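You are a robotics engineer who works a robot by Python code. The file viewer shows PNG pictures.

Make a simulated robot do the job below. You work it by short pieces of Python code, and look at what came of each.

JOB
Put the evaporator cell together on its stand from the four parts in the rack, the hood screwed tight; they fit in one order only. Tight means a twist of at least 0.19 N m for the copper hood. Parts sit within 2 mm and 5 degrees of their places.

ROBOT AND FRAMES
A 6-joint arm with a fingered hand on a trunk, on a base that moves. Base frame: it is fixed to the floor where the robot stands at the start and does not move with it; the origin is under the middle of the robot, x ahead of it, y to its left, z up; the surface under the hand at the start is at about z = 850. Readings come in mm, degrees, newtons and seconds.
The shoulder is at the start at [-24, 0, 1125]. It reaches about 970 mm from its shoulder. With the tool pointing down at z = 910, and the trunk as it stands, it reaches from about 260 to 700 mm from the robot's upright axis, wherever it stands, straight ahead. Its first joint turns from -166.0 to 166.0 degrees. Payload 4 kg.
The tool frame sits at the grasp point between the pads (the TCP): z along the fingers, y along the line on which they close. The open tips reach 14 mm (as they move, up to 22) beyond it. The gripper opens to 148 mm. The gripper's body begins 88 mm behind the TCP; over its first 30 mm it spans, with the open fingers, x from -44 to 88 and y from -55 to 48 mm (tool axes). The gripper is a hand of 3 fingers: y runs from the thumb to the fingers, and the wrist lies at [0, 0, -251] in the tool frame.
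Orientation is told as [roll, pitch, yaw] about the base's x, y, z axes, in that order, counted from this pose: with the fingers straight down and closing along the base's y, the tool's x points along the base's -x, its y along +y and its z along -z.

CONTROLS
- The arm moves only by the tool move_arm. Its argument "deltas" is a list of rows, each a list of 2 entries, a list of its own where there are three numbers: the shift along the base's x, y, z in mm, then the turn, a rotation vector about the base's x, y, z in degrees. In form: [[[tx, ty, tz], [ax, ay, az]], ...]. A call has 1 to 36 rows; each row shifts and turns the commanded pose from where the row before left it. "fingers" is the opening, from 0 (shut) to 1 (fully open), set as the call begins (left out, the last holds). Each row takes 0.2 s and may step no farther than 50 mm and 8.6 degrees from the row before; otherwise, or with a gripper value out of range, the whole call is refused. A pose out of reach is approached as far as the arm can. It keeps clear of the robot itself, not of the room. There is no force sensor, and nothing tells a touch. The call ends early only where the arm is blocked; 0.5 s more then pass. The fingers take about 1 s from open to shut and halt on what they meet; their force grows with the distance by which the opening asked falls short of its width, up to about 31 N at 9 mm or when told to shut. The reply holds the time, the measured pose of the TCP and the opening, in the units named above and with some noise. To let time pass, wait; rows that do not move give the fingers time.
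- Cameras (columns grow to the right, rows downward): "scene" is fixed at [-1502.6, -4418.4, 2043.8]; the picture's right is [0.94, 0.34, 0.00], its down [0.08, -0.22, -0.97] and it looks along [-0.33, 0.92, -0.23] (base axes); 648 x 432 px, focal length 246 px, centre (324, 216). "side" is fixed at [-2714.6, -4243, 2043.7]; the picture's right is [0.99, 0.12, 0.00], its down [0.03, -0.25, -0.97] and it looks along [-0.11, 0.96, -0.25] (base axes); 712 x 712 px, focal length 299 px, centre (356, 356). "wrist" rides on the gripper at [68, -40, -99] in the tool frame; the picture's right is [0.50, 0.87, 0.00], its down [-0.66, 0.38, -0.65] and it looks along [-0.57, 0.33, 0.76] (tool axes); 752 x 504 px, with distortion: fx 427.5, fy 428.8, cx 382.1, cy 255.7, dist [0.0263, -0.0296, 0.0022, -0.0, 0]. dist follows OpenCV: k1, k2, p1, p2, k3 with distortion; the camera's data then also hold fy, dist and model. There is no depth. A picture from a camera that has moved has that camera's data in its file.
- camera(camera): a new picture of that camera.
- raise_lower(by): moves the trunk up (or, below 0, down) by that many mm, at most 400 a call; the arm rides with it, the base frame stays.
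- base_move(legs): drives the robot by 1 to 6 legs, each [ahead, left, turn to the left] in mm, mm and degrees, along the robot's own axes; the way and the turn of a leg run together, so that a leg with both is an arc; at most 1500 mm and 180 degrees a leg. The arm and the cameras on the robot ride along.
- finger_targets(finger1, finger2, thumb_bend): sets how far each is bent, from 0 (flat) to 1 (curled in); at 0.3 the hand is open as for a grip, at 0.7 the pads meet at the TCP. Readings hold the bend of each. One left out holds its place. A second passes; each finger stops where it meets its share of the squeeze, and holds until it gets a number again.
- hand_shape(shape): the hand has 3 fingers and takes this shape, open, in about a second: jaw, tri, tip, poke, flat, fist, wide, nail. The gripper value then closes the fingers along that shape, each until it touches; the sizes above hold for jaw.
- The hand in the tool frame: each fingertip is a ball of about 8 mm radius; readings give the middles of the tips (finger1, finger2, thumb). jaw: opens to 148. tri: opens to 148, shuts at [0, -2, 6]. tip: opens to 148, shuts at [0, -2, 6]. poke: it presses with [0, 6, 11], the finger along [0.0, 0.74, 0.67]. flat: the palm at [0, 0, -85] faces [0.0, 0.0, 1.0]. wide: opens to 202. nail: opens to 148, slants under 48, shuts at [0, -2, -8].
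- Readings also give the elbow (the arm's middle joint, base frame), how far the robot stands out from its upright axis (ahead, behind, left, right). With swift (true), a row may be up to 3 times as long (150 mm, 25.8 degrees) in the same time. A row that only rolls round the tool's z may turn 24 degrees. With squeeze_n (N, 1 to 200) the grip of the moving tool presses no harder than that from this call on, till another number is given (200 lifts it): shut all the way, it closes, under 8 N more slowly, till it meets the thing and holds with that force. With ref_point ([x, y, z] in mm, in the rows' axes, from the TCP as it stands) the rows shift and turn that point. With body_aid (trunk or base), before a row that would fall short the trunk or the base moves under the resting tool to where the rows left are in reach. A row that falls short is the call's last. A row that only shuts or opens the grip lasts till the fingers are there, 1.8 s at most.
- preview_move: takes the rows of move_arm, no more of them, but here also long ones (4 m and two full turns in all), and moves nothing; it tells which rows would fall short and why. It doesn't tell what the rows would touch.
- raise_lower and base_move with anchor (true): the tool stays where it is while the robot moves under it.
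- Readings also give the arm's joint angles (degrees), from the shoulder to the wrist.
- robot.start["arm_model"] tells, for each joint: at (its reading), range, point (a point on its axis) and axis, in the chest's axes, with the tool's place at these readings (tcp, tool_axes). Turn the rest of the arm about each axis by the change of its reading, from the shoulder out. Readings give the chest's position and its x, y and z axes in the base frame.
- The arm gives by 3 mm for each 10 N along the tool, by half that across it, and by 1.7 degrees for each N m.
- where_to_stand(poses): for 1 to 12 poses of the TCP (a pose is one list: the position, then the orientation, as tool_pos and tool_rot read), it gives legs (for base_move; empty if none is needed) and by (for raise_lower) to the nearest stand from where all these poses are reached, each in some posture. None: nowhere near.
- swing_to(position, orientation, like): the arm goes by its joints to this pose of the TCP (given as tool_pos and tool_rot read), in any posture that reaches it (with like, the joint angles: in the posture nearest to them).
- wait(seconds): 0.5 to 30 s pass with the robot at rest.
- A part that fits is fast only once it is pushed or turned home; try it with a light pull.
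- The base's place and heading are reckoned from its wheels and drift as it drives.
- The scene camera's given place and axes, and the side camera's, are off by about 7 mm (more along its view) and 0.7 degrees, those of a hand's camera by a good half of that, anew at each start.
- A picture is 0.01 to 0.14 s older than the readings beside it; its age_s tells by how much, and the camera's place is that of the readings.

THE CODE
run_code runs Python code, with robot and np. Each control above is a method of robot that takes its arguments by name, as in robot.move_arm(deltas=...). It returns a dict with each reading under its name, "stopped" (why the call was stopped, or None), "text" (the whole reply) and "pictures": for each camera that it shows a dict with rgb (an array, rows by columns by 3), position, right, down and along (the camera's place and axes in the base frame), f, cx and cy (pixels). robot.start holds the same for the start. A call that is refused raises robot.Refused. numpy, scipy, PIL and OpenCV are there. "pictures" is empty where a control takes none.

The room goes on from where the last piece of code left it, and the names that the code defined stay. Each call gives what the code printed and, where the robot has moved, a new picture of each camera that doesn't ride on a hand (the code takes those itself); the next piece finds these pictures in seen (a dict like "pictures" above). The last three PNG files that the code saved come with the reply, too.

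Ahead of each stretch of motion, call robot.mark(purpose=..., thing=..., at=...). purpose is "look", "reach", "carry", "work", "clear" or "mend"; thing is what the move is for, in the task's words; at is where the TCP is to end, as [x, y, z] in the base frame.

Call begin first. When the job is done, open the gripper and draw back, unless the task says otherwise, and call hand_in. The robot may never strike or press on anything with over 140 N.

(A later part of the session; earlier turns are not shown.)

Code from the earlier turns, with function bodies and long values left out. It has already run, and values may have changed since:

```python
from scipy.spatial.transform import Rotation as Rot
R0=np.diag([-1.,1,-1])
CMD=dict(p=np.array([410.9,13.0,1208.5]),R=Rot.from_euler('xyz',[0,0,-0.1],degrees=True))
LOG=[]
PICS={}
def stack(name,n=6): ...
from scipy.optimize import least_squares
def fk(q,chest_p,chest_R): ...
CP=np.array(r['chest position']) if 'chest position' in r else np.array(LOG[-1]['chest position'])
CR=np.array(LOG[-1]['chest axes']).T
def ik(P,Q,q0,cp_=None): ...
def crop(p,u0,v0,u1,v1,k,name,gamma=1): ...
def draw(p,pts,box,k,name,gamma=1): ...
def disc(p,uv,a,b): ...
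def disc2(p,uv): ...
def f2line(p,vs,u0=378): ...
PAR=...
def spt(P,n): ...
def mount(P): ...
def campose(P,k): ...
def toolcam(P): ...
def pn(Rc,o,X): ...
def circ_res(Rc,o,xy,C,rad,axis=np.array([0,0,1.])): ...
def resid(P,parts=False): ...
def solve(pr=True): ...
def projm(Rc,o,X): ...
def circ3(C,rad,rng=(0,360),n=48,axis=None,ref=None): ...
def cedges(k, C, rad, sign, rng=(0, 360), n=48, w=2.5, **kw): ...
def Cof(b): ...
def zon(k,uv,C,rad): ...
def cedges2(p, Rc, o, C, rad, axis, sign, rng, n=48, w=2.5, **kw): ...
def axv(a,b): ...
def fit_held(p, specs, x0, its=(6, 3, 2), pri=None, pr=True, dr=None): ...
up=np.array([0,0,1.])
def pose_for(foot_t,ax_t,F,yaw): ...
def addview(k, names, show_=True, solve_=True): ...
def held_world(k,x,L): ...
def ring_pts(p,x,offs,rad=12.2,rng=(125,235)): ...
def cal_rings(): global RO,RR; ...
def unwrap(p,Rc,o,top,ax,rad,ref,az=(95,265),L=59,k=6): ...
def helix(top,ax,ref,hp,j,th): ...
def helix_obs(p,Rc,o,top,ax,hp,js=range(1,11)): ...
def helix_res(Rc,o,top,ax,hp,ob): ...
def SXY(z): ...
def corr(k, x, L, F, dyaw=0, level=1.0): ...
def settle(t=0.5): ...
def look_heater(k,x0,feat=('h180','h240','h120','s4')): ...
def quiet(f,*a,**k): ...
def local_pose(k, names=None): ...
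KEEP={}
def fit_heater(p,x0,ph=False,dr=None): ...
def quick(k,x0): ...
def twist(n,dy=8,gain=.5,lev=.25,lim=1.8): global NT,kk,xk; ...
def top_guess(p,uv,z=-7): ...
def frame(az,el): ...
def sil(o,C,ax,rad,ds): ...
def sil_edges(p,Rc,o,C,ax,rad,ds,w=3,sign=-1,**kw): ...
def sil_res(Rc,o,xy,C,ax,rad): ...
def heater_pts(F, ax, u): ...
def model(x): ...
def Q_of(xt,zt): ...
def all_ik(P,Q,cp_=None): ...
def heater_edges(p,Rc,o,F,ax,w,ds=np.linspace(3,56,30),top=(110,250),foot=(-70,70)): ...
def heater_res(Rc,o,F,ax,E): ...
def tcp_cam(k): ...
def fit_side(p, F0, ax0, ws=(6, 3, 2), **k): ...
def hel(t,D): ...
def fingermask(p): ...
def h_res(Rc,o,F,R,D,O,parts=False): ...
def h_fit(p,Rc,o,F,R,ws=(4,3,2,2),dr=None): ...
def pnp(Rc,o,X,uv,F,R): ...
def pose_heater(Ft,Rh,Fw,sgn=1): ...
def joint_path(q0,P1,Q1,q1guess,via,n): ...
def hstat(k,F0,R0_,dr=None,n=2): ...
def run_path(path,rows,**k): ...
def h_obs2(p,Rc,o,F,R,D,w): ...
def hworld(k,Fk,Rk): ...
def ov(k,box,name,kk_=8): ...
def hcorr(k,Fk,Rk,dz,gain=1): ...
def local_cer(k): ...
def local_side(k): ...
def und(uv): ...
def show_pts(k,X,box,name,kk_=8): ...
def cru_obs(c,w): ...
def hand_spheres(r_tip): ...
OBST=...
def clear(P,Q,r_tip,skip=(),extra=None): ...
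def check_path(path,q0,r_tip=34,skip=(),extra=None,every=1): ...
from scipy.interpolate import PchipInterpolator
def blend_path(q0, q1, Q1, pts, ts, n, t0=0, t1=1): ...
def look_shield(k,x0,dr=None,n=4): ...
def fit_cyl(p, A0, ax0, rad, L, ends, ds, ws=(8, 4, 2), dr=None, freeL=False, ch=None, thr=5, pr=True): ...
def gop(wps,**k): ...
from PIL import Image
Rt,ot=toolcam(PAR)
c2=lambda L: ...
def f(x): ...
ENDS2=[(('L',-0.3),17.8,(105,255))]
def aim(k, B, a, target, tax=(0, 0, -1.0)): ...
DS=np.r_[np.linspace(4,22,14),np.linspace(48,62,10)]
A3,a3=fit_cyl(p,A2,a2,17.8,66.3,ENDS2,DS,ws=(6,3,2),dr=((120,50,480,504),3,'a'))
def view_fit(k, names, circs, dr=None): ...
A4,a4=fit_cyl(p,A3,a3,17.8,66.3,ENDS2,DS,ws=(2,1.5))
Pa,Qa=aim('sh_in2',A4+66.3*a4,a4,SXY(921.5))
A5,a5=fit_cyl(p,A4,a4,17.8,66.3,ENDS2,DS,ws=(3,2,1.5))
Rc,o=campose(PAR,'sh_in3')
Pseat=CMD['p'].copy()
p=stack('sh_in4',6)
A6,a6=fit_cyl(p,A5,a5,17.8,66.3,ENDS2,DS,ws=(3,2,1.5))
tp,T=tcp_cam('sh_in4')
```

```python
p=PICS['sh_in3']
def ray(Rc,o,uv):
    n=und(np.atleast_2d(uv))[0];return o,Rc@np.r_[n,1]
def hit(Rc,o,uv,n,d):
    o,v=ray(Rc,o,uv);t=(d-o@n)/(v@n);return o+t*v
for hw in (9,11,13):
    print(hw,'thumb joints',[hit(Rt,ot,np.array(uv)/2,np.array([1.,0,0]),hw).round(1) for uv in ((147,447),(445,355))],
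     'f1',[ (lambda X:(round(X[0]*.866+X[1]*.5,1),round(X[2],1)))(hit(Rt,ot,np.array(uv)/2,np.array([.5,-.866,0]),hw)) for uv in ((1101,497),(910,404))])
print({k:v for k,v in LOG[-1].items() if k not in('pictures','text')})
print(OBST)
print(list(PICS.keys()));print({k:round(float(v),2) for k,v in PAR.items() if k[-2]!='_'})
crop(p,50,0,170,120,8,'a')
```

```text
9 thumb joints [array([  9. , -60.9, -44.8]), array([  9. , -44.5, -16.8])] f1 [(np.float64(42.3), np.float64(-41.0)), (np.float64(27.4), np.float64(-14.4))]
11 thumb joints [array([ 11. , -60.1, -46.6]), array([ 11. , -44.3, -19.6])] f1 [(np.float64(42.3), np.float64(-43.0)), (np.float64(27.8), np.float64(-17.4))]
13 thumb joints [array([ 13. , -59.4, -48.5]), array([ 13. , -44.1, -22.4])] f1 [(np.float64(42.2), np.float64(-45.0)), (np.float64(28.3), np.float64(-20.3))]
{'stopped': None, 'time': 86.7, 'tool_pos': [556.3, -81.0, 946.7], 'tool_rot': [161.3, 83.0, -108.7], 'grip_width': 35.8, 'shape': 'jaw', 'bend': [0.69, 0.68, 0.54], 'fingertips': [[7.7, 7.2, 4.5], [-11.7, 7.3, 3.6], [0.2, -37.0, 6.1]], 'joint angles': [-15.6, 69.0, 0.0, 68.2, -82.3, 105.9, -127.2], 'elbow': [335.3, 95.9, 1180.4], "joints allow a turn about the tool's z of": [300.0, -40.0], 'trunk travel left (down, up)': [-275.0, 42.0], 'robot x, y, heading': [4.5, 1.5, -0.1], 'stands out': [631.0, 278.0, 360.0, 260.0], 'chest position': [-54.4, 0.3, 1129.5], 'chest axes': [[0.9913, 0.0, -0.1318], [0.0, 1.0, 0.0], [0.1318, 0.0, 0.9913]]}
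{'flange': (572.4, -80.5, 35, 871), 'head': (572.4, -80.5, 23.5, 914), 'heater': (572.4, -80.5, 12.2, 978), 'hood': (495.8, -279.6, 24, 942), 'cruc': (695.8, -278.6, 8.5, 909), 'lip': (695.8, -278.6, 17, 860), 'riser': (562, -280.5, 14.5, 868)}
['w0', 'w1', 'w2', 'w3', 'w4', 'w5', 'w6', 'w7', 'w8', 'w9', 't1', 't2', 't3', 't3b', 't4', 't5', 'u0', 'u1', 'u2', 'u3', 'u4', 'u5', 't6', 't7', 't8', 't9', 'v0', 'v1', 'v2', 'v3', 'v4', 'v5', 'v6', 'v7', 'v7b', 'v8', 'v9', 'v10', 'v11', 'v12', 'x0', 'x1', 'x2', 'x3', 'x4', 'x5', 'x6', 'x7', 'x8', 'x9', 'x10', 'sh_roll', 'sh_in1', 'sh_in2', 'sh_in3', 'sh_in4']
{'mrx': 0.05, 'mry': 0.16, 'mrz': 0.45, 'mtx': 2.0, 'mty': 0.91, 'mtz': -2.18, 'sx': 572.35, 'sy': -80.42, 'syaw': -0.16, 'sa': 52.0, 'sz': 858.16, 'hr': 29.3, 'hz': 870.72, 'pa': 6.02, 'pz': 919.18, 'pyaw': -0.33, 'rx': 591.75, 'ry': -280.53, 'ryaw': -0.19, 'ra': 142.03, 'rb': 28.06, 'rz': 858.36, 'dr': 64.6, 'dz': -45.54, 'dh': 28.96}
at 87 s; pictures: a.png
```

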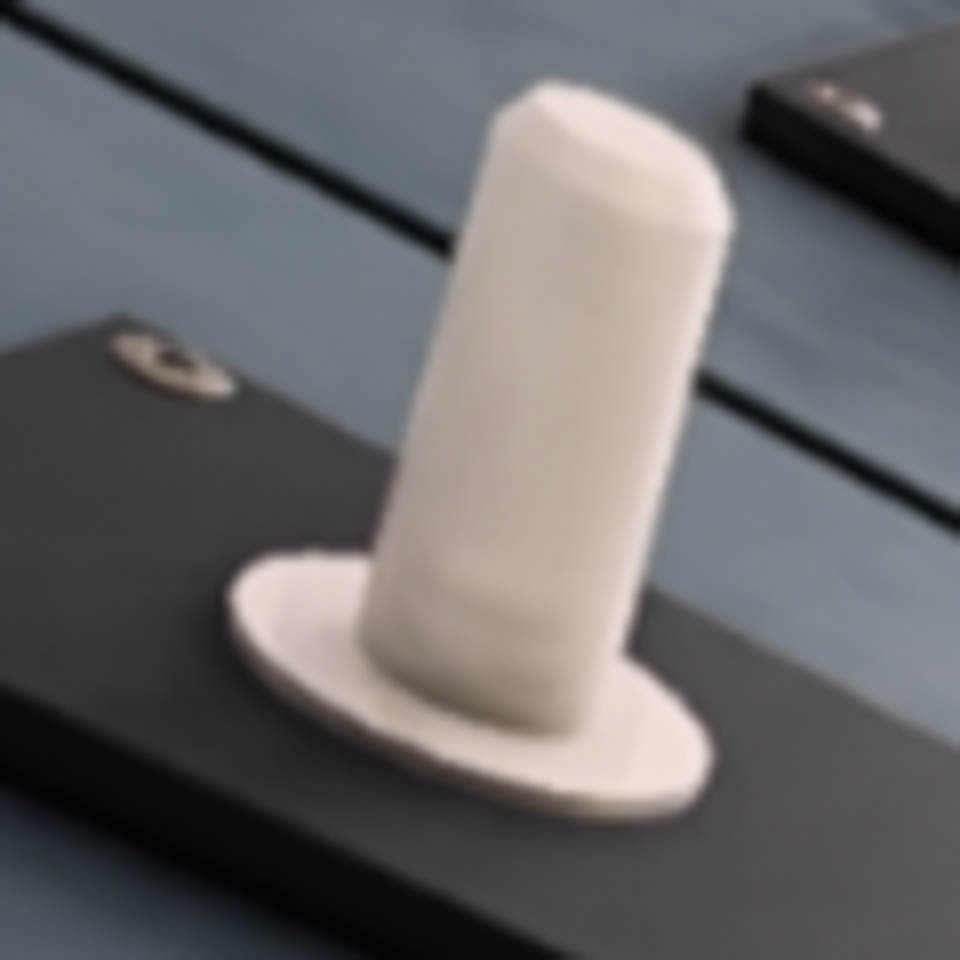

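```python
views=['sh_roll','sh_in2','sh_in3','sh_in4']
x=np.array([695.8,-278.6,8.4,8.4,17,860,905,6.2,908.5])
for w in (3,2):
    D=[]
    for k in views:
        Rc,o=campose(PAR,k);pk=PICS[k];C=np.array([x[0],x[1],858.])
        S=sil_edges(pk,Rc,o,C,up,x[2],np.linspace(16,44,16),w,sign=-1,thr=5)
        Lp=[cedges2(pk,Rc,o,np.r_[x[:2],x[5]],x[4],up,-1,rg,n=10,w=w,thr=5) for rg in((45,85),(-85,-45))]
        Lb=cedges2(pk,Rc,o,np.r_[x[:2],858.2],x[4],up,-1,(110,250),n=20,w=w,thr=5)
        Tp=cedges2(pk,Rc,o,np.r_[x[:2],x[8]],x[7],up,-1,(-60,60),n=10,w=w,thr=5)
        D.append((Rc,o,S,np.vstack(Lp),Lb,Tp))
    def f(x):
        out=[]
        for Rc,o,S,Lp,Lb,Tp in D:
            C=np.array([x[0],x[1],858.])
            out+=[sil_res(Rc,o,und(s),C,up,x[2]) for s in S if len(s)]+[circ_res(Rc,o,und(Lp),np.r_[x[:2],x[5]],x[4]),circ_res(Rc,o,und(Lb),np.r_[x[:2],858.2],x[4]),circ_res(Rc,o,und(Tp),np.r_[x[:2],x[8]],x[7])]
        return np.r_[np.concatenate(out),(x[7]-6.2)*3,(x[5]-860)*1]
    s=least_squares(f,x,loss='cauchy',f_scale=.5);x=s.x;print(x.round(2),np.median(np.abs(s.fun)).round(2))
Rc,o,S,Lp,Lb,Tp=D[2];draw(PICS['sh_in3'],S+[Lp,Lb,Tp],(50,0,170,120),8,'a')
print([np.round(sil_res(Rc,o,und(s_),np.r_[x[:2],858],up,x[2]),1) for s_ in S])
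Rc,o=campose(PAR,'sh_roll')
for nm,uv,z in (('lens rack corner near',(308,97),858),('far',(385,47),858),('edge',(600,240),858),('cu plate',(450,100),872),('ag plate',(610,190),872),('lens stand corner',(530,85),858),('seam',(5,50),850),('seam',(465,268),850)):
    print(nm,hit(Rc,o,np.array(uv)/2,up,z).round(0))
```

```text
[ 695.86 -280.08    8.45    7.79   16.74  860.18  897.94    6.17  913.93] 0.37
[ 6.9582e+02 -2.8003e+02  8.4300e+00 -8.5721e+03  1.6620e+01  8.6028e+02
  8.9794e+02  6.2000e+00  9.1393e+02] 0.37
[array([ 0.2,  0.1,  0. , -0.1, -0.1, -0.1, -0.2, -0.2, -0.2, -0.4, -0.5,
       -0.5, -0.5, -0.5, -0.6, -0.7]), array([ 0.5,  0.6,  0.6,  0.5,  0.4,  0.3,  0.3,  0.3,  0.1,  0.1,  0.4,
        0.2,  0.1,  0. , -0. , -0. ])]
lens rack corner near [ 745. -471.  858.]
far [ 742. -589.  858.]
edge [ 578. -478.  858.]
cu plate [ 687. -526.  872.]
ag plate [ 583. -520.  872.]
lens stand corner [ 660. -660.  858.]
seam [ 844. -394.  850.]
seam [ 636. -392.  850.]
at 87 s; pictures: a.png
```

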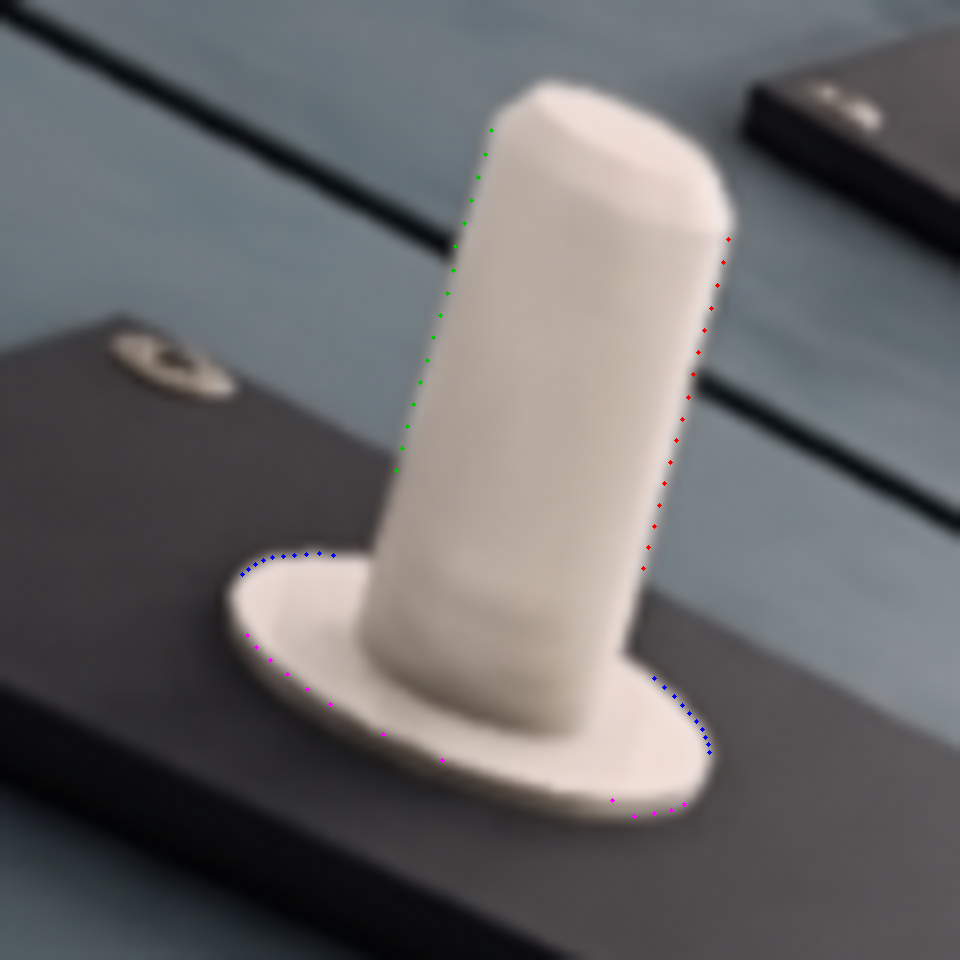

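```python
def Qp(h,th):
    # thumb leads along heading h; tool z is th degrees below that heading
    h,th=np.radians([h,th]);f=np.array([np.cos(h),np.sin(h),0])
    z=f*np.cos(th)-up*np.sin(th);y=-(f*np.sin(th)+up*np.cos(th));return Q_of(np.cross(y,z),z)
TM=lambda Q:Q.as_matrix()@R0
PP=np.array([0,9.,5.])
def at_pinch(X,Q,pp=PP): return np.array(X,float)-TM(Q)@pp
def hand_spheres(r_tip):
    S=[];rt=np.broadcast_to(r_tip,3)
    for a,r_ in zip((30,150,270),rt):
        rj=np.interp(r_,[8,19,37,82],[27,33.5,44,72]);rm=np.interp(r_,[8,19,37,82],[42,48,60,65])
        u=np.array([np.cos(np.radians(a)),np.sin(np.radians(a)),0])
        K=[(r_,6,8.8),(rj,-17,10.5),(rm,-44,12),(36,-88,13)]
        for (r0,z0,s0),(r1,z1,s1) in zip(K[:-1],K[1:]):
            for f in(0,.33,.67):S.append(np.r_[u*(r0+f*(r1-r0))+[0,0,z0+f*(z1-z0)],s0+f*(s1-s0)])
    for z in(-112,-130,-150,-175,-200,-225,-251):
        R_=28 if z>-160 else 22
        for a in range(0,360,45):S.append(np.r_[R_*np.cos(np.radians(a)),R_*np.sin(np.radians(a)),z,24])
    for z in(-104,-120):S.append(np.r_[70,-39,z,19])
    return np.array(S)
OBST['shield']=(572.4,-80.5,17.8,980);OBST['cruc']=(695.8,-279.2,8.5,906);OBST['lip']=(695.8,-279.2,17,860);OBST['lens']=(600,-600,130,890)
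print(CP,CR)
CRU=np.array([695.8,-279.2,884.])
for nm,X,h,th,rt in (('pick',CRU,30,12,32),('pick',CRU,25,12,32),('lay',[605,-200,862],30,88,(19,19,32)),('regrip',[595,-206,864],30,68,(19,19,82)),('final',SXY(990),85,147,(19,19,82))):
    Q=Qp(h,th);P=at_pinch(X,Q);print(nm,P.round(1),clear(P,Q,rt,skip=() if nm=='pick' else('cruc','lip')))
    for q in all_ik(P,Q):
        pts=fk(q,CP,CR)[2];print('   ',q.round(0),'elbow',pts[3].round(0),'wrist',pts[5].round(0))
```

```text
[-5.4100e+01  9.0000e-01  1.1291e+03] [[ 9.912e-01  0.000e+00  1.321e-01]
 [ 0.000e+00  1.000e+00  1.000e-04]
 [-1.321e-01 -1.000e-04  9.912e-01]]
pick [ 693.2 -280.7  893.8] ('top', 5.3)
    [  38.   73.    0.   56.  -80.  -69. -133.] elbow [ 275. -224. 1161.] wrist [ 481. -403.  946.]
    [ 38.  73.   0.  56. 100.  69.  47.] elbow [ 275. -224. 1162.] wrist [ 481. -403.  946.]
pick [ 693.1 -280.5  893.8] ('top', 5.3)
    [  37.   69.    0.   64.  -73.  -66. -139.] elbow [ 277. -217. 1182.] wrist [ 471. -384.  946.]
    [ 37.  69.   0.  64. 107.  66.  41.] elbow [ 277. -217. 1182.] wrist [ 471. -384.  946.]
lay [ 612.6 -195.6  867.3] ('top', 2.2)
    [ 18.  54.   0.  60.   5.  57. 130.] elbow [ 309.  -99. 1269.] wrist [ 605. -200. 1118.]
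regrip [ 600.6 -202.8  872. ] ('top', 4.1)
    [  25.   47.    0.   80. -145.  -38.  -81.] elbow [ 274. -124. 1317.] wrist [ 519. -250. 1104.]
    [25. 47.  0. 81. 35. 38. 99.] elbow [ 274. -124. 1317.] wrist [ 519. -250. 1104.]
final [573.1 -71.4 985.2] ('shield', 1.1)
    [-13.  49.   0.  71. -55.  83. 131.] elbow [ 302.   68. 1301.] wrist [ 591.  138. 1122.]
    [-13.  49.   0.  71. 125. -83. -49.] elbow [ 302.   68. 1301.] wrist [ 591.  138. 1122.]
at 87 s; pictures: none, as the robot has not moved
```

```python
Qk=Qp(30,13);Pk=at_pinch(CRU,Qk);fz=np.array([np.cos(np.radians(30)),np.sin(np.radians(30)),0])
Ppre=Pk-fz*32+up*10
q0=np.array(LOG[-1]['joint angles']);q1,e=ik(Ppre,Qk,np.array([38.,73,0,56,100,69,47]));print(q1.round(0),e)
def blend2(P0,Q0,q0,q1,Q1,pts,ts,n,dip=0,t0=0,t1=1):
    cs=PchipInterpolator(ts,np.array([P0]+pts));q0=np.array(q0,float)
    Ca=Q0*Rot.from_matrix(fk(q0,CP,CR)[1]@R0.T).inv();Cb=Q1*Rot.from_matrix(fk(q1,CP,CR)[1]@R0.T).inv();out=[]
    for t in np.linspace(0,1,n+1)[1:]:
        s=np.clip((t-t0)/(t1-t0),0,1);s=.3*(.5-.5*np.cos(np.pi*s))+.7*s
        q=q0+(q1-q0)*s;q[5]-=dip*np.sin(np.pi*s)
        out.append((cs(t),Rot.from_rotvec((1-s)*Ca.as_rotvec()+s*Cb.as_rotvec())*Rot.from_matrix(fk(q,CP,CR)[1]@R0.T)))
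    return out
SAVE=dict(CMD)
Pback=CMD['p']+[0,32,40]
CMD['p']=Pback.copy();qb,_=ik(Pback,CMD['R'],q0)
path2=blend2(Pback,CMD['R'],qb,q1,Qk,[np.array([570,-50,1020.]),np.array([625,-150,1020.]),np.array([655,-265,965.]),Ppre],[0,.2,.5,.8,1],28,dip=45)
rows2=check_path(path2,qb,32)
CMD.update(SAVE)
for f in (0,.25,.5,.75,1): print(clear(CMD['p']+f*(Pback-CMD['p']),CMD['R'],48))
```

```text
[40. 69.  0. 62. 99. 70. 45.] 4.4043423311569637e-13
[557. -48. 993.] [ -18.   62.   69.  -76.  106. -129.] e0.0 step 9 7.4 ('shield', 9.7)
[ 559.  -48. 1002.] [ -18.   59.   67.  -71.  103. -128.] e0.0 step 9 8.3 ('shield', 14.6)
[ 561.  -49. 1010.] [ -17.   57.   64.  -65.  101. -126.] e0.0 step 8 9.2 ('shield', 14.5)
[ 564.  -49. 1016.] [ -16.   55.   61.  -59.  100. -124.] e0.0 step 7 10.2 ('shield', 15.3)
[ 568.  -50. 1019.] [ -14.   54.   57.  -52.   99. -120.] e0.0 step 5 11.1 ('shield', 17.4)
[ 572.  -51. 1020.] [ -12.   53.   53.  -45.   99. -115.] e0.0 step 4 12.1 ('shield', 19.5)
[ 577.  -56. 1020.] [  -9.   53.   49.  -38.   98. -109.] e0.0 step 7 12.9 ('shield', 19.4)
[ 583.  -64. 1020.] [  -6.   53.   46.  -31.   97. -102.] e0.0 step 11 13.7 ('shield', 19.5)
[ 590.  -76. 1020.] [ -2.  52.  44. -24.  95. -94.] e0.0 step 14 14.4 ('shield', 23.1)
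[ 598.  -90. 1020.] [  2.  52.  42. -17.  94. -85.] e0.0 step 16 15.0 ('shield', 27.0)
[ 606. -106. 1020.] [  5.  52.  41. -11.  92. -75.] e0.0 step 17 15.5 ('shield', 25.6)
[ 613. -121. 1020.] [  9.  52.  40.  -5.  90. -64.] e0.0 step 17 15.8 ('shield', 27.1)
[ 620. -136. 1020.] [ 12.  51.  40.   1.  88. -53.] e0.0 step 16 16.0 ('shield', 37.2)
[ 625. -150. 1020.] [ 15.  51.  41.   6.  85. -41.] e0.0 step 15 16.1 ('shield', 52.3)
[ 630. -164. 1019.] [ 18.  51.  43.  12.  82. -30.] e0.0 step 14 16.1 ('shield', 69.3)
[ 634. -178. 1015.] [ 21.  51.  44.  17.  80. -18.] e0.0 step 16 15.9 ('shield', 76.0)
[ 638. -194. 1010.] [24. 52. 44. 22. 78. -8.] e0.0 step 17 15.7 ('shield', 83.1)
[ 642. -210. 1003.] [26. 53. 45. 28. 76.  3.] e0.0 step 18 15.4 ('cruc', 91.3)
[ 645. -225.  995.] [29. 54. 46. 33. 74. 12.] e0.0 step 18 14.9 ('cruc', 80.3)
[ 648. -239.  986.] [31. 55. 47. 39. 73. 20.] e0.0 step 17 14.4 ('cruc', 70.8)
[ 651. -251.  977.] [34. 57. 48. 46. 71. 27.] e0.0 step 16 13.8 ('cruc', 62.6)
[ 654. -262.  968.] [35. 58. 50. 53. 69. 33.] e0.0 step 14 13.2 ('cruc', 54.5)
[ 656. -270.  960.] [37. 59. 53. 61. 68. 37.] e0.0 step 12 12.4 ('cruc', 43.4)
[ 659. -277.  950.] [38. 60. 56. 68. 67. 40.] e0.0 step 12 11.7 ('cruc', 32.9)
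[ 661. -283.  940.] [39. 62. 58. 76. 67. 42.] e0.0 step 13 10.9 ('cruc', 24.7)
[ 663. -289.  928.] [40. 64. 60. 84. 68. 43.] e0.0 step 13 10.1 ('cruc', 21.1)
[ 664. -293.  916.] [40. 67. 61. 92. 69. 44.] e0.0 step 13 9.3 ('cruc', 23.2)
[ 666. -297.  904.] [40. 69. 62. 99. 70. 45.] e0.0 step 13 8.5 ('top', 16.2)
rows 28 max step 17.5 16.1
('shield', 4.5)
('shield', 4.1)
('shield', 5.8)
('shield', 9.2)
('shield', 14.1)
at 87 s; pictures: none, as the robot has not moved
```

```python
U1=np.array([np.cos(np.pi/6),.5,0]);PP=-9*U1+[0,0,5.]
def Qp(h,th):
    h,th=np.radians([h,th]);f=np.array([np.cos(h),np.sin(h),0])
    z=f*np.cos(th)-up*np.sin(th);y=-(f*np.sin(th)+up*np.cos(th));T=np.stack([np.cross(y,z),y,z],1)@Rot.from_euler('z',-120,degrees=True).as_matrix()
    return Rot.from_matrix(T@R0.T)
def at_pinch(X,Q): return np.array(X,float)-TM(Q)@PP
for nm,X,h,th,rt in (('pick',CRU,30,13,32),('lay',[622,-205,862],25,88,(32,19,19)),('regrip',[611,-210,864],25,68,(82,19,19)),('final',SXY(991),85,147,(82,19,19))):
    Q=Qp(h,th);P=at_pinch(X,Q);print(nm,P.round(1),clear(P,Q,rt,skip=() if nm=='pick' else('cruc','lip')),(TM(Q)@U1).round(2))
    for q in all_ik(P,Q):
        pts=fk(q,CP,CR)[2]
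        if q[5]>0:print('   ',q.round(0),'elbow',pts[3].round(0),'wrist',pts[5].round(0))
Qk=Qp(30,13);Pk=at_pinch(CRU,Qk);Ppre=Pk-fz*32+up*8
q1,e=ik(Ppre,Qk,np.array([38.,73,0,56,100,69,-75]));print(q1.round(0),e)
Pback=CMD['p']+[0,34,36]
CMD['p']=Pback.copy();qb,_=ik(Pback,CMD['R'],q0)
path2=blend2(Pback,CMD['R'],qb,q1,Qk,[np.array([572,-55,1016.]),np.array([628,-160,1010.]),np.array([657,-270,955.]),Ppre],[0,.22,.52,.8,1],34,dip=45)
rows2=check_path(path2,qb,32,every=2)
CMD.update(SAVE)
```

```text
pick [ 693.3 -280.6  893.9] ('top', 6.2) [0.19 0.11 0.97]
    [ 38.  72.   0.  56. 100.  68. -73.] elbow [ 275. -223. 1165.] wrist [ 482. -403.  950.]
lay [ 630.  -201.3  867.3] ('top', 2.2) [0.91 0.42 0.03]
    [18. 58.  0. 53.  4. 60. 15.] elbow [ 316. -102. 1247.] wrist [ 622. -205. 1118.]
regrip [ 616.9 -207.3  872. ] ('top', 4.1) [0.84 0.39 0.37]
    [ 24.  48.   0.  78.  33.  37. -14.] elbow [ 280. -123. 1309.] wrist [ 532. -247. 1104.]
final [573.1 -71.4 986.2] ('shield', 2.1) [ 0.05  0.54 -0.84]
    [-13.  49.   0.  71. -55.  83.  11.] elbow [ 301.   68. 1301.] wrist [ 591.  138. 1123.]
[ 40.  70.   0.  61.  99.  70. -75.] 1.7728678940573397e-13
[556. -46. 987.] [ -19.   63.   68.  -77.  106. -132.] e0.0 step 7 5.4 ('shield', 6.3)
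[ 560.  -48. 1001.] [ -18.   59.   65.  -68.  102. -135.] e0.0 step 7 6.3 ('shield', 13.7)
[ 565.  -50. 1011.] [ -16.   56.   60.  -58.  100. -137.] e0.0 step 5 7.1 ('shield', 17.5)
[ 571.  -54. 1016.] [ -12.   54.   54.  -47.   98. -137.] e0.0 step 4 7.9 ('shield', 18.2)
[ 578.  -61. 1016.] [  -8.   53.   49.  -35.   97. -134.] e0.0 step 7 8.5 ('shield', 16.6)
[ 589.  -78. 1015.] [  -2.   52.   45.  -24.   94. -129.] e0.0 step 11 9.0 ('shield', 13.8)
[ 602. -101. 1014.] [   4.   52.   42.  -13.   91. -121.] e0.0 step 14 9.4 ('shield', 23.2)
[ 614. -127. 1013.] [  10.   52.   41.   -3.   88. -112.] e0.0 step 14 9.5 ('shield', 28.5)
[ 625. -152. 1011.] [  16.   52.   42.    7.   84. -102.] e0.0 step 13 9.5 ('shield', 41.2)
[ 633. -176. 1007.] [ 20.  52.  43.  15.  80. -91.] e0.0 step 13 9.4 ('shield', 58.8)
[ 640. -202.  998.] [ 25.  53.  44.  24.  77. -81.] e0.0 step 15 9.1 ('shield', 82.7)
[ 647. -228.  985.] [ 29.  55.  44.  33.  75. -73.] e0.0 step 15 8.7 ('cruc', 74.9)
[ 652. -252.  971.] [ 33.  58.  45.  43.  72. -67.] e0.0 step 14 8.3 ('cruc', 51.5)
[ 657. -269.  956.] [ 36.  60.  49.  55.  69. -65.] e0.0 step 10 7.7 ('cruc', 34.7)
[ 660. -280.  942.] [ 38.  62.  53.  67.  67. -66.] e0.0 step 9 7.1 ('cruc', 23.3)
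[ 663. -289.  927.] [ 40.  64.  57.  80.  67. -69.] e0.0 step 9 6.4 ('cruc', 20.3)
[ 665. -295.  910.] [ 40.  68.  60.  93.  69. -73.] e0.0 step 9 5.6 ('riser', 21.2)
[ 666. -297.  902.] [ 40.  70.  61.  99.  70. -75.] e0.0 step 9 5.3 ('top', 14.2)
rows 34 max step 15.2 9.5
at 87 s; pictures: none, as the robot has not moved
```

```python
def resample(P0,Q0,dense,step=35,astep=8.3,ease=True):
    Ps=[P0]+[d[0] for d in dense];Qs=[Q0]+[d[1] for d in dense]
    L=[max(np.linalg.norm(Ps[i+1]-Ps[i])/step,np.degrees((Qs[i+1]*Qs[i].inv()).magnitude())/astep,1e-6) for i in range(len(dense))]
    C=np.r_[0,np.cumsum(L)];n=int(np.ceil(C[-1]));w=np.ones(n+1 if ease else n)
    if ease:w[0]=w[-1]=.5
    out=[]
    for t in (np.cumsum(w)/w.sum()*C[-1]):
        i=min(np.searchsorted(C,t,side='right')-1,len(L)-1);f=(t-C[i])/L[i]
        out.append((Ps[i]+f*(Ps[i+1]-Ps[i]),Rot.from_rotvec(f*(Qs[i+1]*Qs[i].inv()).as_rotvec())*Qs[i]))
    return out
robot.mark(purpose='clear',thing='shield',at=Pback.tolist())
P0=CMD['p'].copy();Q0=CMD['R']
pth=[(P0+[0,0,1.],Q0),(P0+[0,0,1.5],Q0),(P0+[0,0,2],Q0),(P0+[0,5,6],Q0),(P0+[0,15,15],Q0),(P0+[0,27,27],Q0),(Pback,Q0)]
rows=check_path(pth,q0,49)
r=run_path(pth,rows,fingers=0.56)
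p=stack('sh_done',4)
Image.fromarray(p['rgb']).resize((1504,1008),Image.LANCZOS).save('b.png')
```

```text
[555. -80. 945.] [ -16.   69.   69.  -82.  106. -127.] e0.0 step 1 0.0 ('shield', 5.3)
[555. -80. 946.] [ -16.   69.   69.  -82.  106. -127.] e0.0 step 0 0.0 ('shield', 5.3)
[555. -80. 946.] [ -16.   69.   69.  -82.  106. -127.] e0.0 step 0 0.0 ('shield', 5.3)
[555. -75. 950.] [ -16.   68.   69.  -82.  106. -127.] e0.0 step 6 0.0 ('shield', 5.0)
[555. -65. 959.] [ -17.   68.   69.  -82.  107. -128.] e0.0 step 13 0.0 ('shield', 6.4)
[555. -53. 971.] [ -18.   67.   69.  -81.  108. -129.] e0.0 step 17 0.0 ('shield', 11.6)
[555. -46. 980.] [ -19.   66.   69.  -81.  108. -130.] e0.0 step 11 0.0 ('shield', 16.0)
rows 7 max step 17.0 0.0
t 88.6 pos [555.5, -45.5, 981.0] rot [159.2, 83.1, -110.9] w 82.7 stop None | cmd [555.1 -45.9 980.5] [ 160.5   83.1 -109.5]
   tips [[42.8, 25.3, 6.1], [-41.9, 24.4, 6.3], [0.0, -49.9, 6.6]] q [-18.7, 65.7, 0.0, 68.6, -80.9, 108.3, -130.1] base [4.5, 1.5, -0.1]
pos sd [0. 0. 0.] dir sd [0. 0. 0.]
[ 599.    58.7 1034.3] taken
at 89 s; pictures: scene, side, b.png
```

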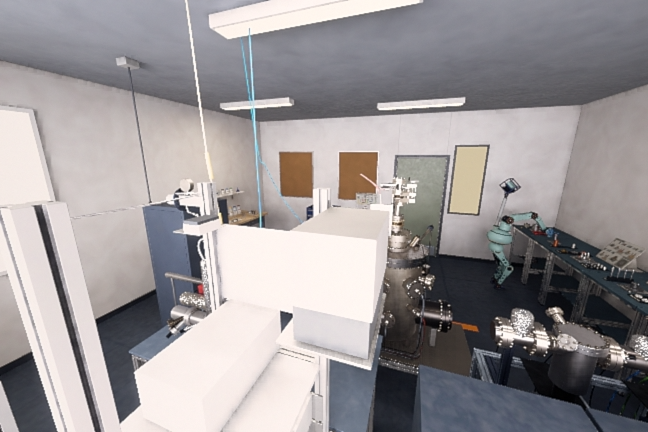

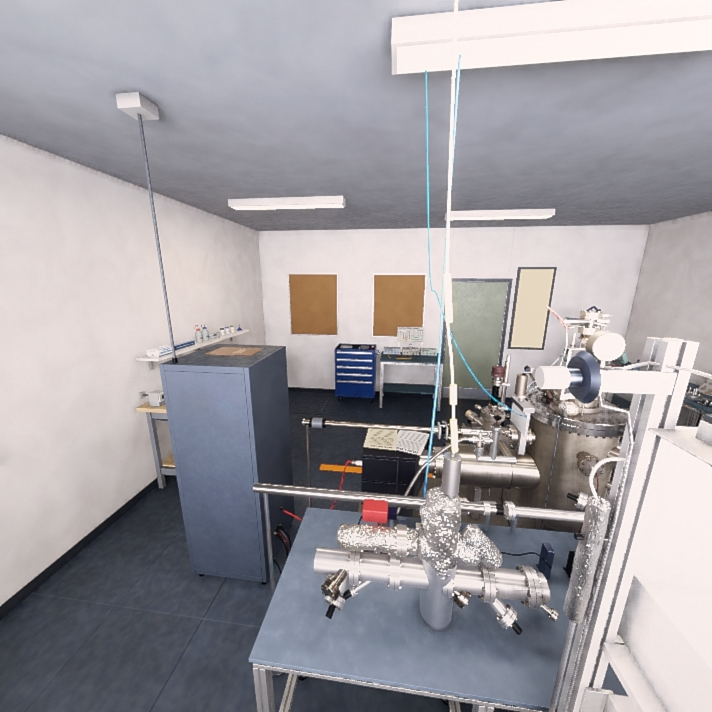

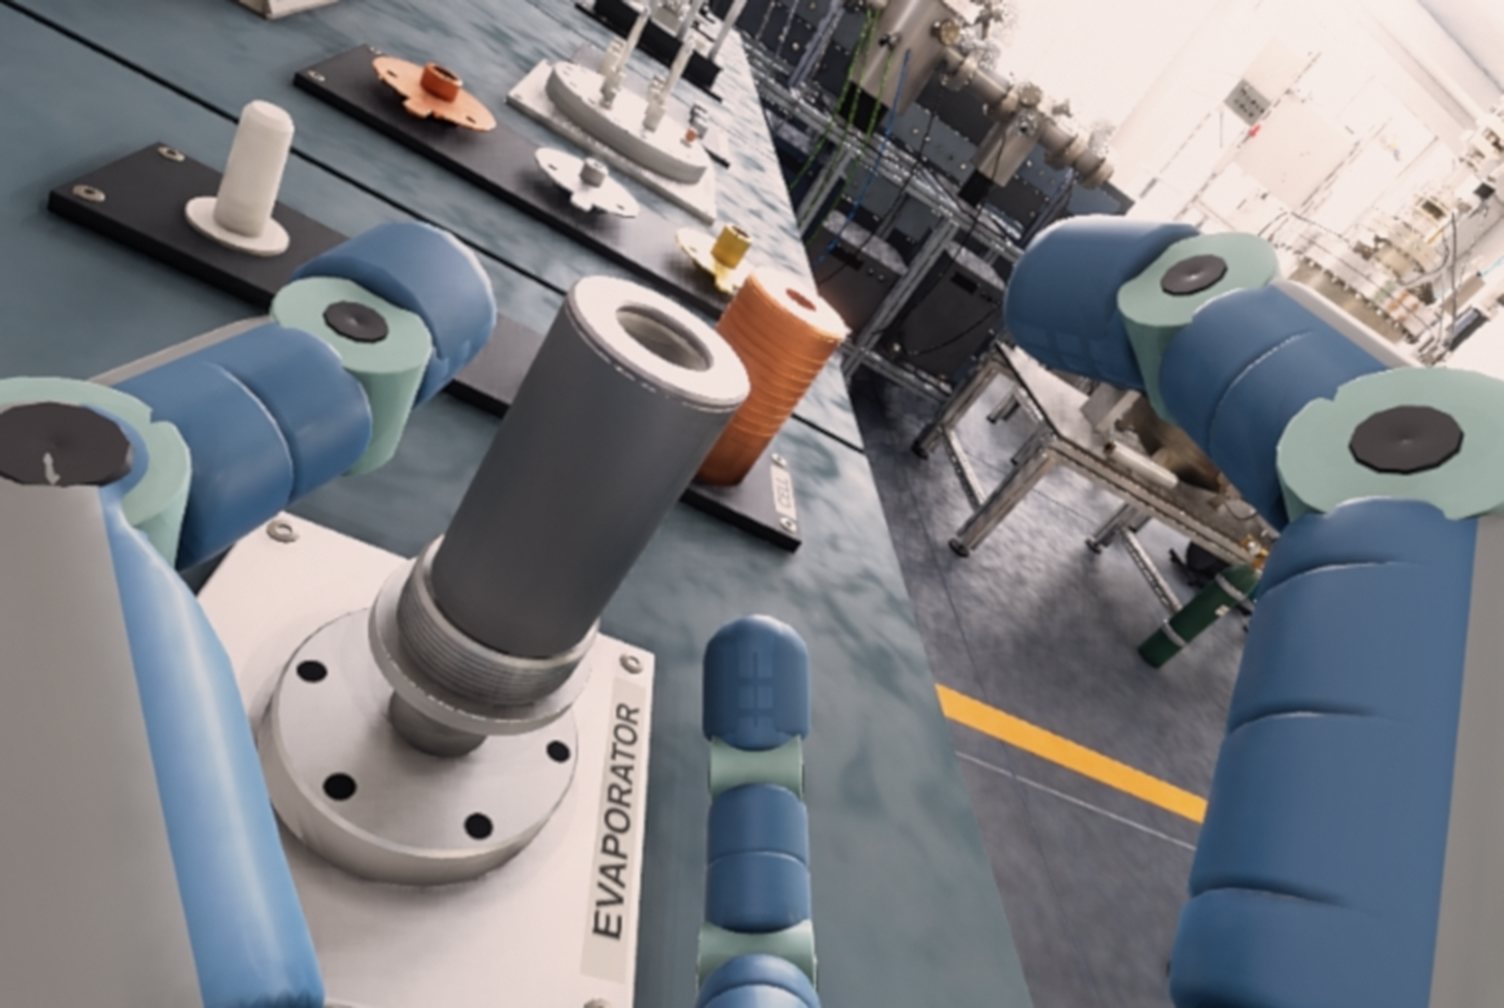

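```python
print(local_pose('sh_done',['h0','h60','h120','h180','s1']),[round(PAR['sh_done_%d'%i],2) for i in range(6)])
Rc,o=campose(PAR,'sh_done');x=np.array([572.35,-80.42,979.8,9.2,17.5])
for w in(3,2):
    S=sil_edges(p,Rc,o,np.r_[x[:2],914],up,17.8,np.linspace(8,60,20),w,sign=0,thr=5)
    Ap=cedges2(p,Rc,o,x[:3],x[3],up,1,(0,350),n=36,w=w,thr=5)
    Ot=cedges2(p,Rc,o,x[:3],x[4],up,-1,(0,350),n=36,w=w,thr=5)
    def f(x): return np.concatenate([sil_res(Rc,o,und(s_),np.r_[x[:2],914],up,17.8) for s_ in S]+[circ_res(Rc,o,und(Ap),x[:3],x[3]),circ_res(Rc,o,und(Ot),x[:3],x[4])])
    s=least_squares(f,x,loss='cauchy',f_scale=.4);x=s.x;print(x.round(2),np.median(np.abs(s.fun)).round(2))
draw(p,S+[Ap,Ot],(260,120,400,240),8,'a')
q0=np.array(LOG[-1]['joint angles'])
dense=blend2(CMD['p'],CMD['R'],q0,q1,Qk,[np.array([572,-55,1016.]),np.array([628,-160,1010.]),np.array([657,-270,955.]),Ppre],[0,.22,.52,.8,1],120,dip=45)
path=resample(CMD['p'],CMD['R'],dense);rows=check_path(path,q0,32,every=3)
print(robot.preview_move(deltas=rows)['text'])
```

```text
0.25020712787834853 [np.float64(0.06), np.float64(0.53), np.float64(0.72), np.float64(-0.15), np.float64(0.05), np.float64(-0.04)]
[572.12 -80.56 980.01   9.63  17.38] 0.25
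[572.12 -80.56 980.02   9.62  17.35] 0.18
[556. -46. 986.] [ -19.   64.   68.  -78.  107. -131.] e0.0 step 5 4.1 ('shield', 5.9)
[ 564.  -50. 1009.] [ -16.   56.   61.  -60.  100. -137.] e0.0 step 7 8.2 ('shield', 17.5)
[ 573.  -56. 1016.] [ -11.   53.   52.  -42.   97. -136.] e0.0 step 4 8.2 ('shield', 18.3)
[ 587.  -74. 1015.] [  -3.   52.   46.  -26.   95. -130.] e0.0 step 10 8.2 ('shield', 13.7)
[ 603. -105. 1014.] [   5.   51.   43.  -11.   91. -120.] e0.0 step 12 8.2 ('shield', 25.6)
[ 619. -138. 1012.] [  12.   51.   42.    1.   86. -108.] e0.0 step 12 8.2 ('shield', 32.7)
[ 631. -168. 1009.] [ 19.  51.  43.  13.  81. -94.] e0.0 step 11 8.2 ('shield', 53.0)
[ 641. -203.  998.] [ 25.  53.  44.  24.  77. -81.] e0.0 step 13 8.2 ('shield', 83.7)
[ 649. -239.  979.] [ 31.  57.  45.  37.  73. -70.] e0.0 step 14 8.2 ('cruc', 63.7)
[ 657. -268.  957.] [ 36.  60.  49.  54.  69. -65.] e0.0 step 11 8.2 ('cruc', 35.1)
[ 662. -287.  931.] [ 39.  64.  56.  77.  67. -68.] e0.0 step 11 8.2 ('cruc', 20.1)
[ 666. -297.  902.] [ 40.  70.  61.  99.  70. -75.] e0.0 step 7 4.1 ('top', 14.2)
rows 34 max step 14.1 8.2
every row is in reach
fingertips at the last pose, as now bent (base frame): [[681.0, -288.0, 948.0], [688.0, -333.0, 876.0], [645.0, -259.0, 876.0]]
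at 89 s; pictures: scene, side, a.png
```

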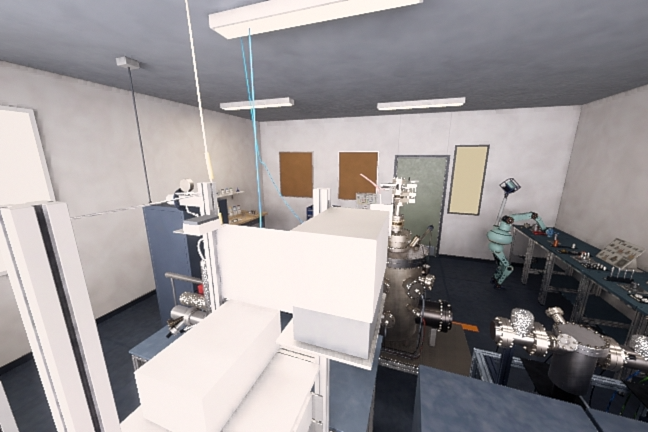

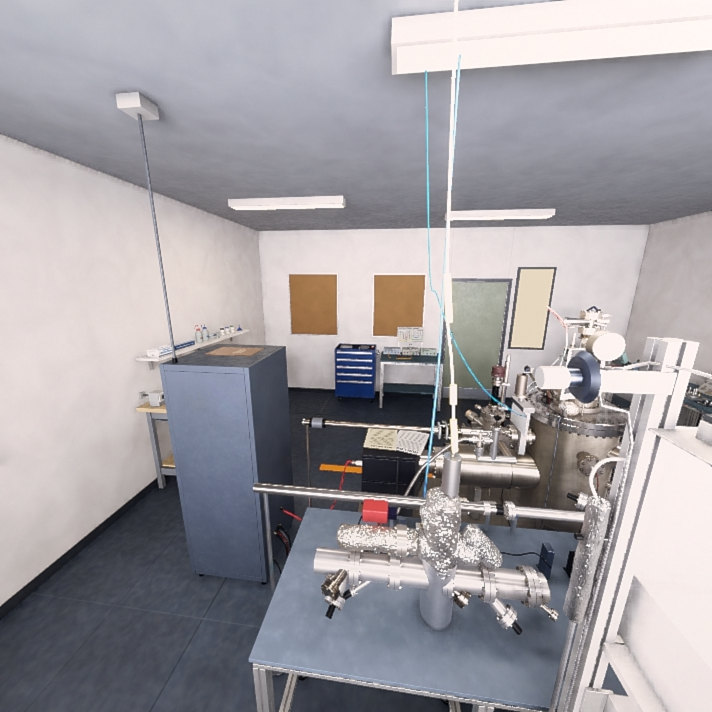

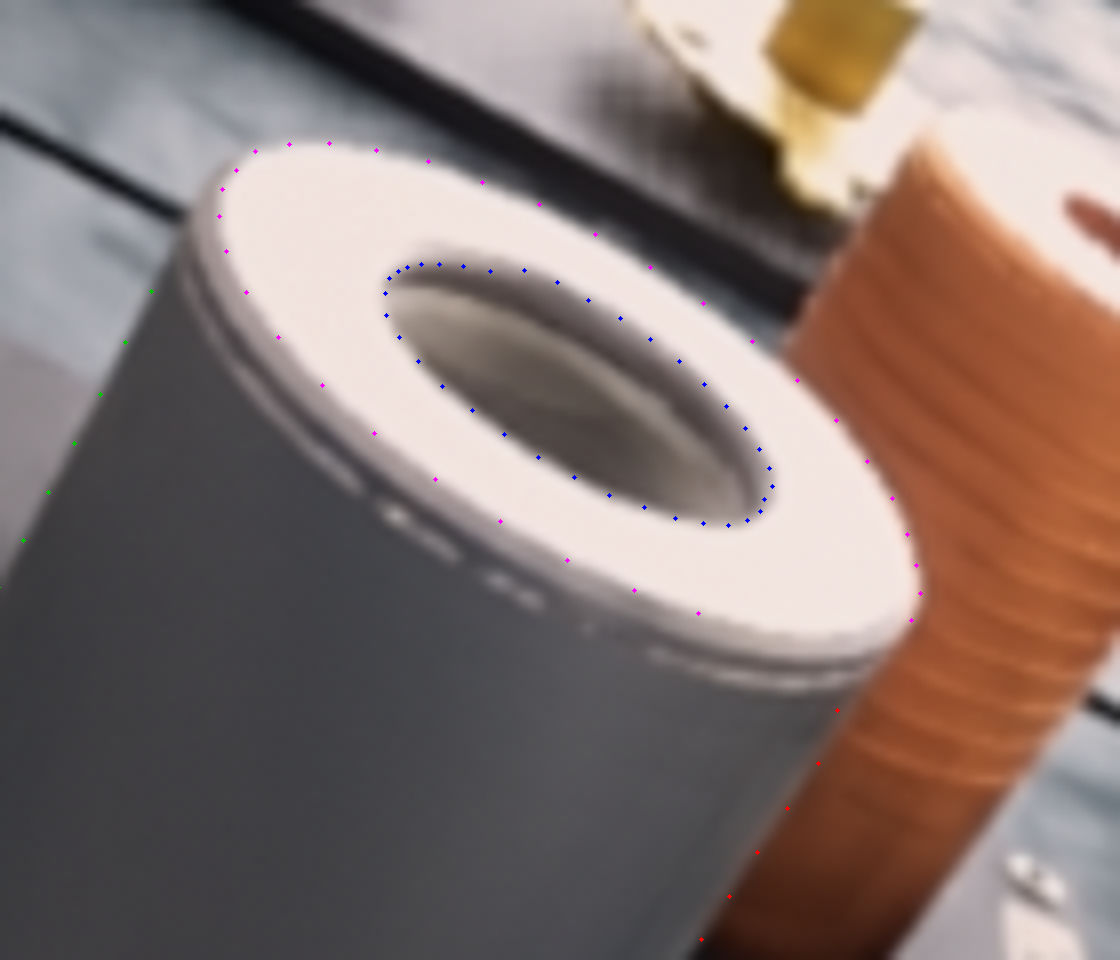

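```python
robot.mark(purpose='reach',thing='crucible',at=Pk.round(1).tolist())
r=run_path(path,rows,fingers=0.35,squeeze_n=7)
print(r['bend'])
p=stack('c0',6)
Image.fromarray(p['rgb']).resize((1504,1008),Image.LANCZOS).save('b.png')
```

```text
t 95.8 pos [666.3, -296.9, 902.6] rot [65.1, 57.1, -81.4] w 51.2 stop None | cmd [ 665.6 -296.6  901.9] [ 65.2  57.5 -81.3]
   tips [[29.0, 16.6, 6.9], [-29.0, 16.5, 5.9], [0.3, -33.8, 5.8]] q [40.1, 69.3, 0.0, 61.7, 98.8, 70.2, -75.4] base [4.5, 1.5, -0.1]
[0.56, 0.56, 0.56]
pos sd [0. 0. 0.] dir sd [0. 0. 0.]
[ 557.2 -282.3  961.6] taken
at 96 s; pictures: scene, side, b.png
```

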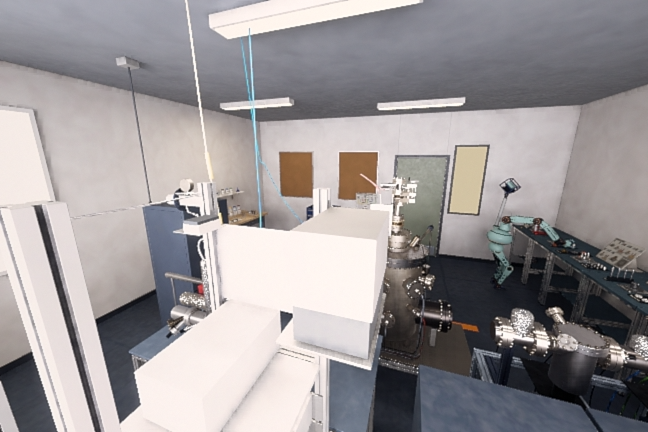

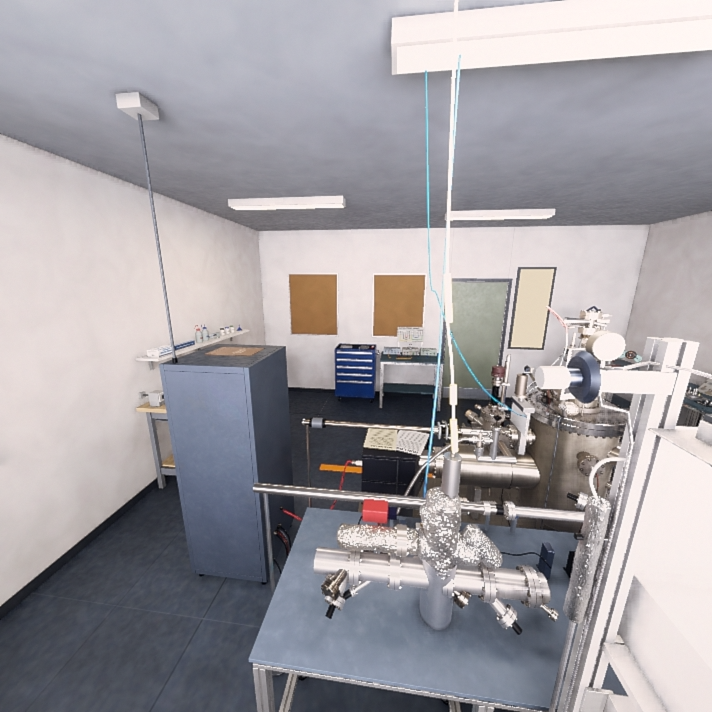

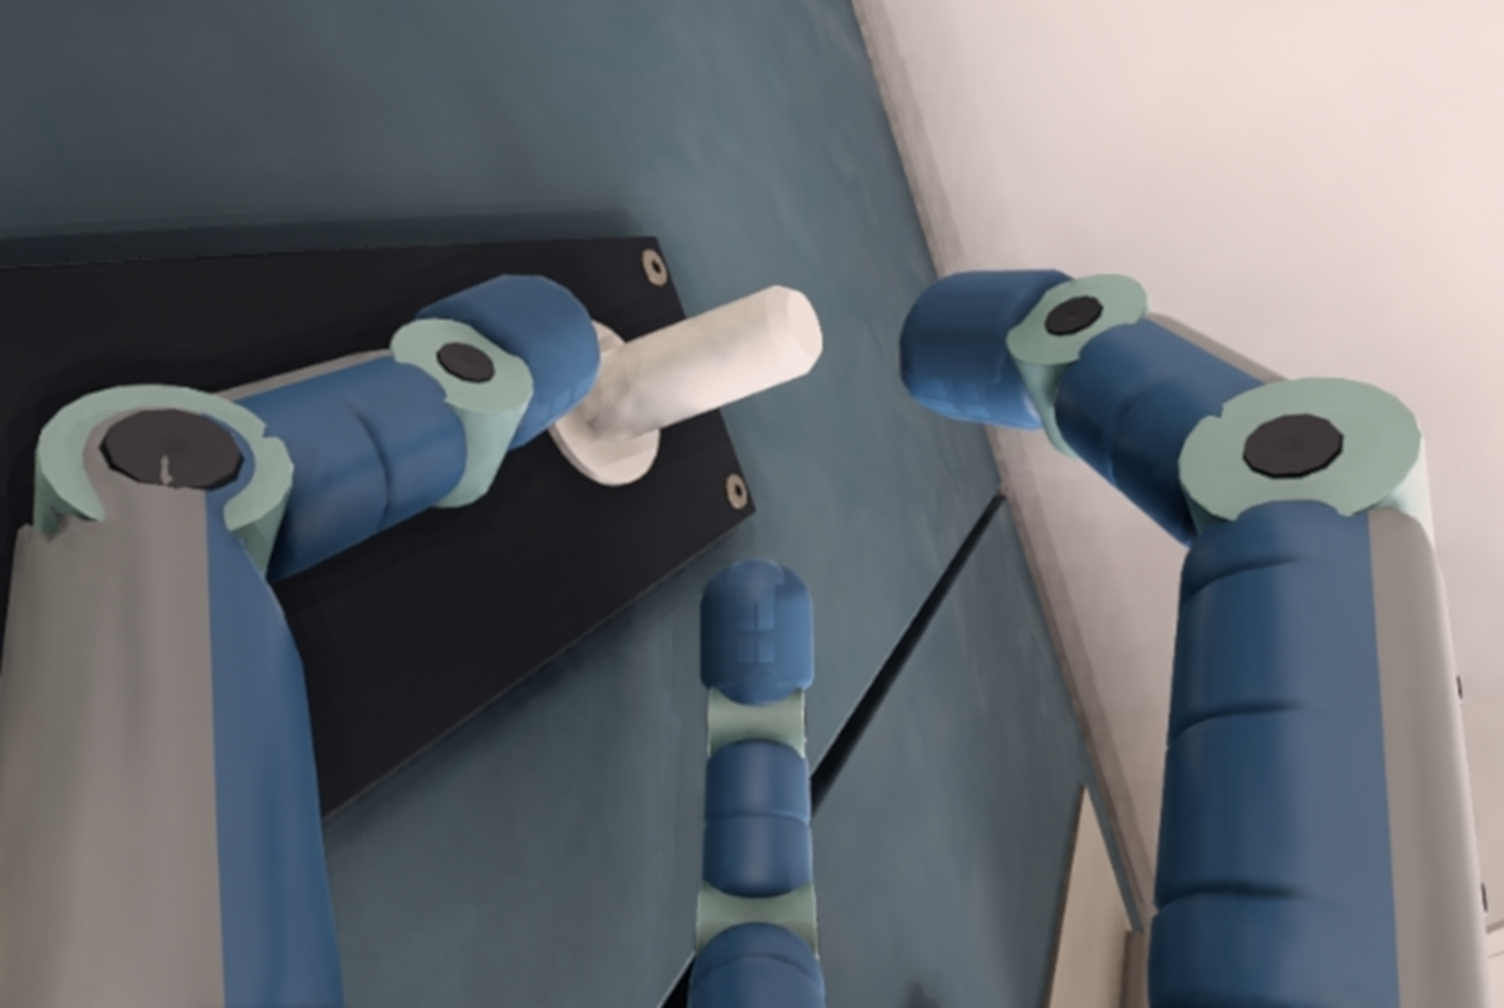

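```python
p=PICS['c0'];Rc,o=campose(PAR,'c0')
for n,uv in(('r3',(654/2,267/2)),('r4',(737/2,491/2))): print(n,spt(PAR,n).round(1),hit(Rc,o,np.array(uv)-.25,up,858.4).round(1))
x=np.array([695.8,-279.2,8.45,17.,905.,6.0,902.])
for w in(6,3,2):
    C=np.r_[x[:2],858.2]
    S=sil_edges(p,Rc,o,C,up,x[2],np.linspace(14,41,16),w,sign=-1,thr=5)
    Lp=cedges2(p,Rc,o,np.r_[x[:2],860.2],x[3],up,-1,(55,100),n=10,w=w,thr=5)
    Lb=cedges2(p,Rc,o,C,x[3],up,-1,(110,160),n=12,w=w,thr=5)
    Lq=cedges2(p,Rc,o,np.r_[x[:2],860.2],x[3],up,-1,(-80,-50),n=8,w=w,thr=5)
    Tp=cedges2(p,Rc,o,np.r_[x[:2],x[4]],x[5],up,-1,(-60,60),n=12,w=w,thr=5)
    def f(x):
        C=np.r_[x[:2],858.2]
        return np.concatenate([sil_res(Rc,o,und(s_),C,up,x[2]) for s_ in S if len(s_)]+[circ_res(Rc,o,und(E),np.r_[x[:2],z],r_) for E,z,r_ in((Lp,860.2,x[3]),(Lq,860.2,x[3]),(Lb,858.2,x[3]),(Tp,x[4],x[5])) if len(E)]+[[(x[5]-6)*2,x[6]-902]])
    s=least_squares(f,x,loss='cauchy',f_scale=.4 if w<4 else 2);x=s.x;print(x.round(2),np.median(np.abs(s.fun)).round(2),[len(e) for e in(Lp,Lb,Lq,Tp)])
draw(p,[np.vstack(S),np.vstack([e for e in(Lp,Lb,Lq,Tp) if len(e)]),projm(Rc,o,circ3(np.r_[x[:2],x[4]],x[5],n=24)),projm(Rc,o,circ3(np.r_[x[:2],x[4]-3],x[2],n=24))],(260,120,430,260),7,'a')
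```

```text
r3 [ 733.9 -252.9  858.4] [ 732.8 -254.4  858.4]
r4 [ 733.7 -309.1  858.4] [ 733.2 -310.2  858.4]
[ 693.5  -279.8     8.25   17.33  906.12    5.98  902.  ] 0.32 [6, 1, 8, 12]
[ 693.36 -279.79    8.29   17.24  906.16    6.    902.  ] 0.33 [4, 1, 8, 12]
[ 693.37 -279.79    8.29   17.23  906.16    6.    902.  ] 0.34 [4, 1, 8, 12]
at 96 s; pictures: a.png
```

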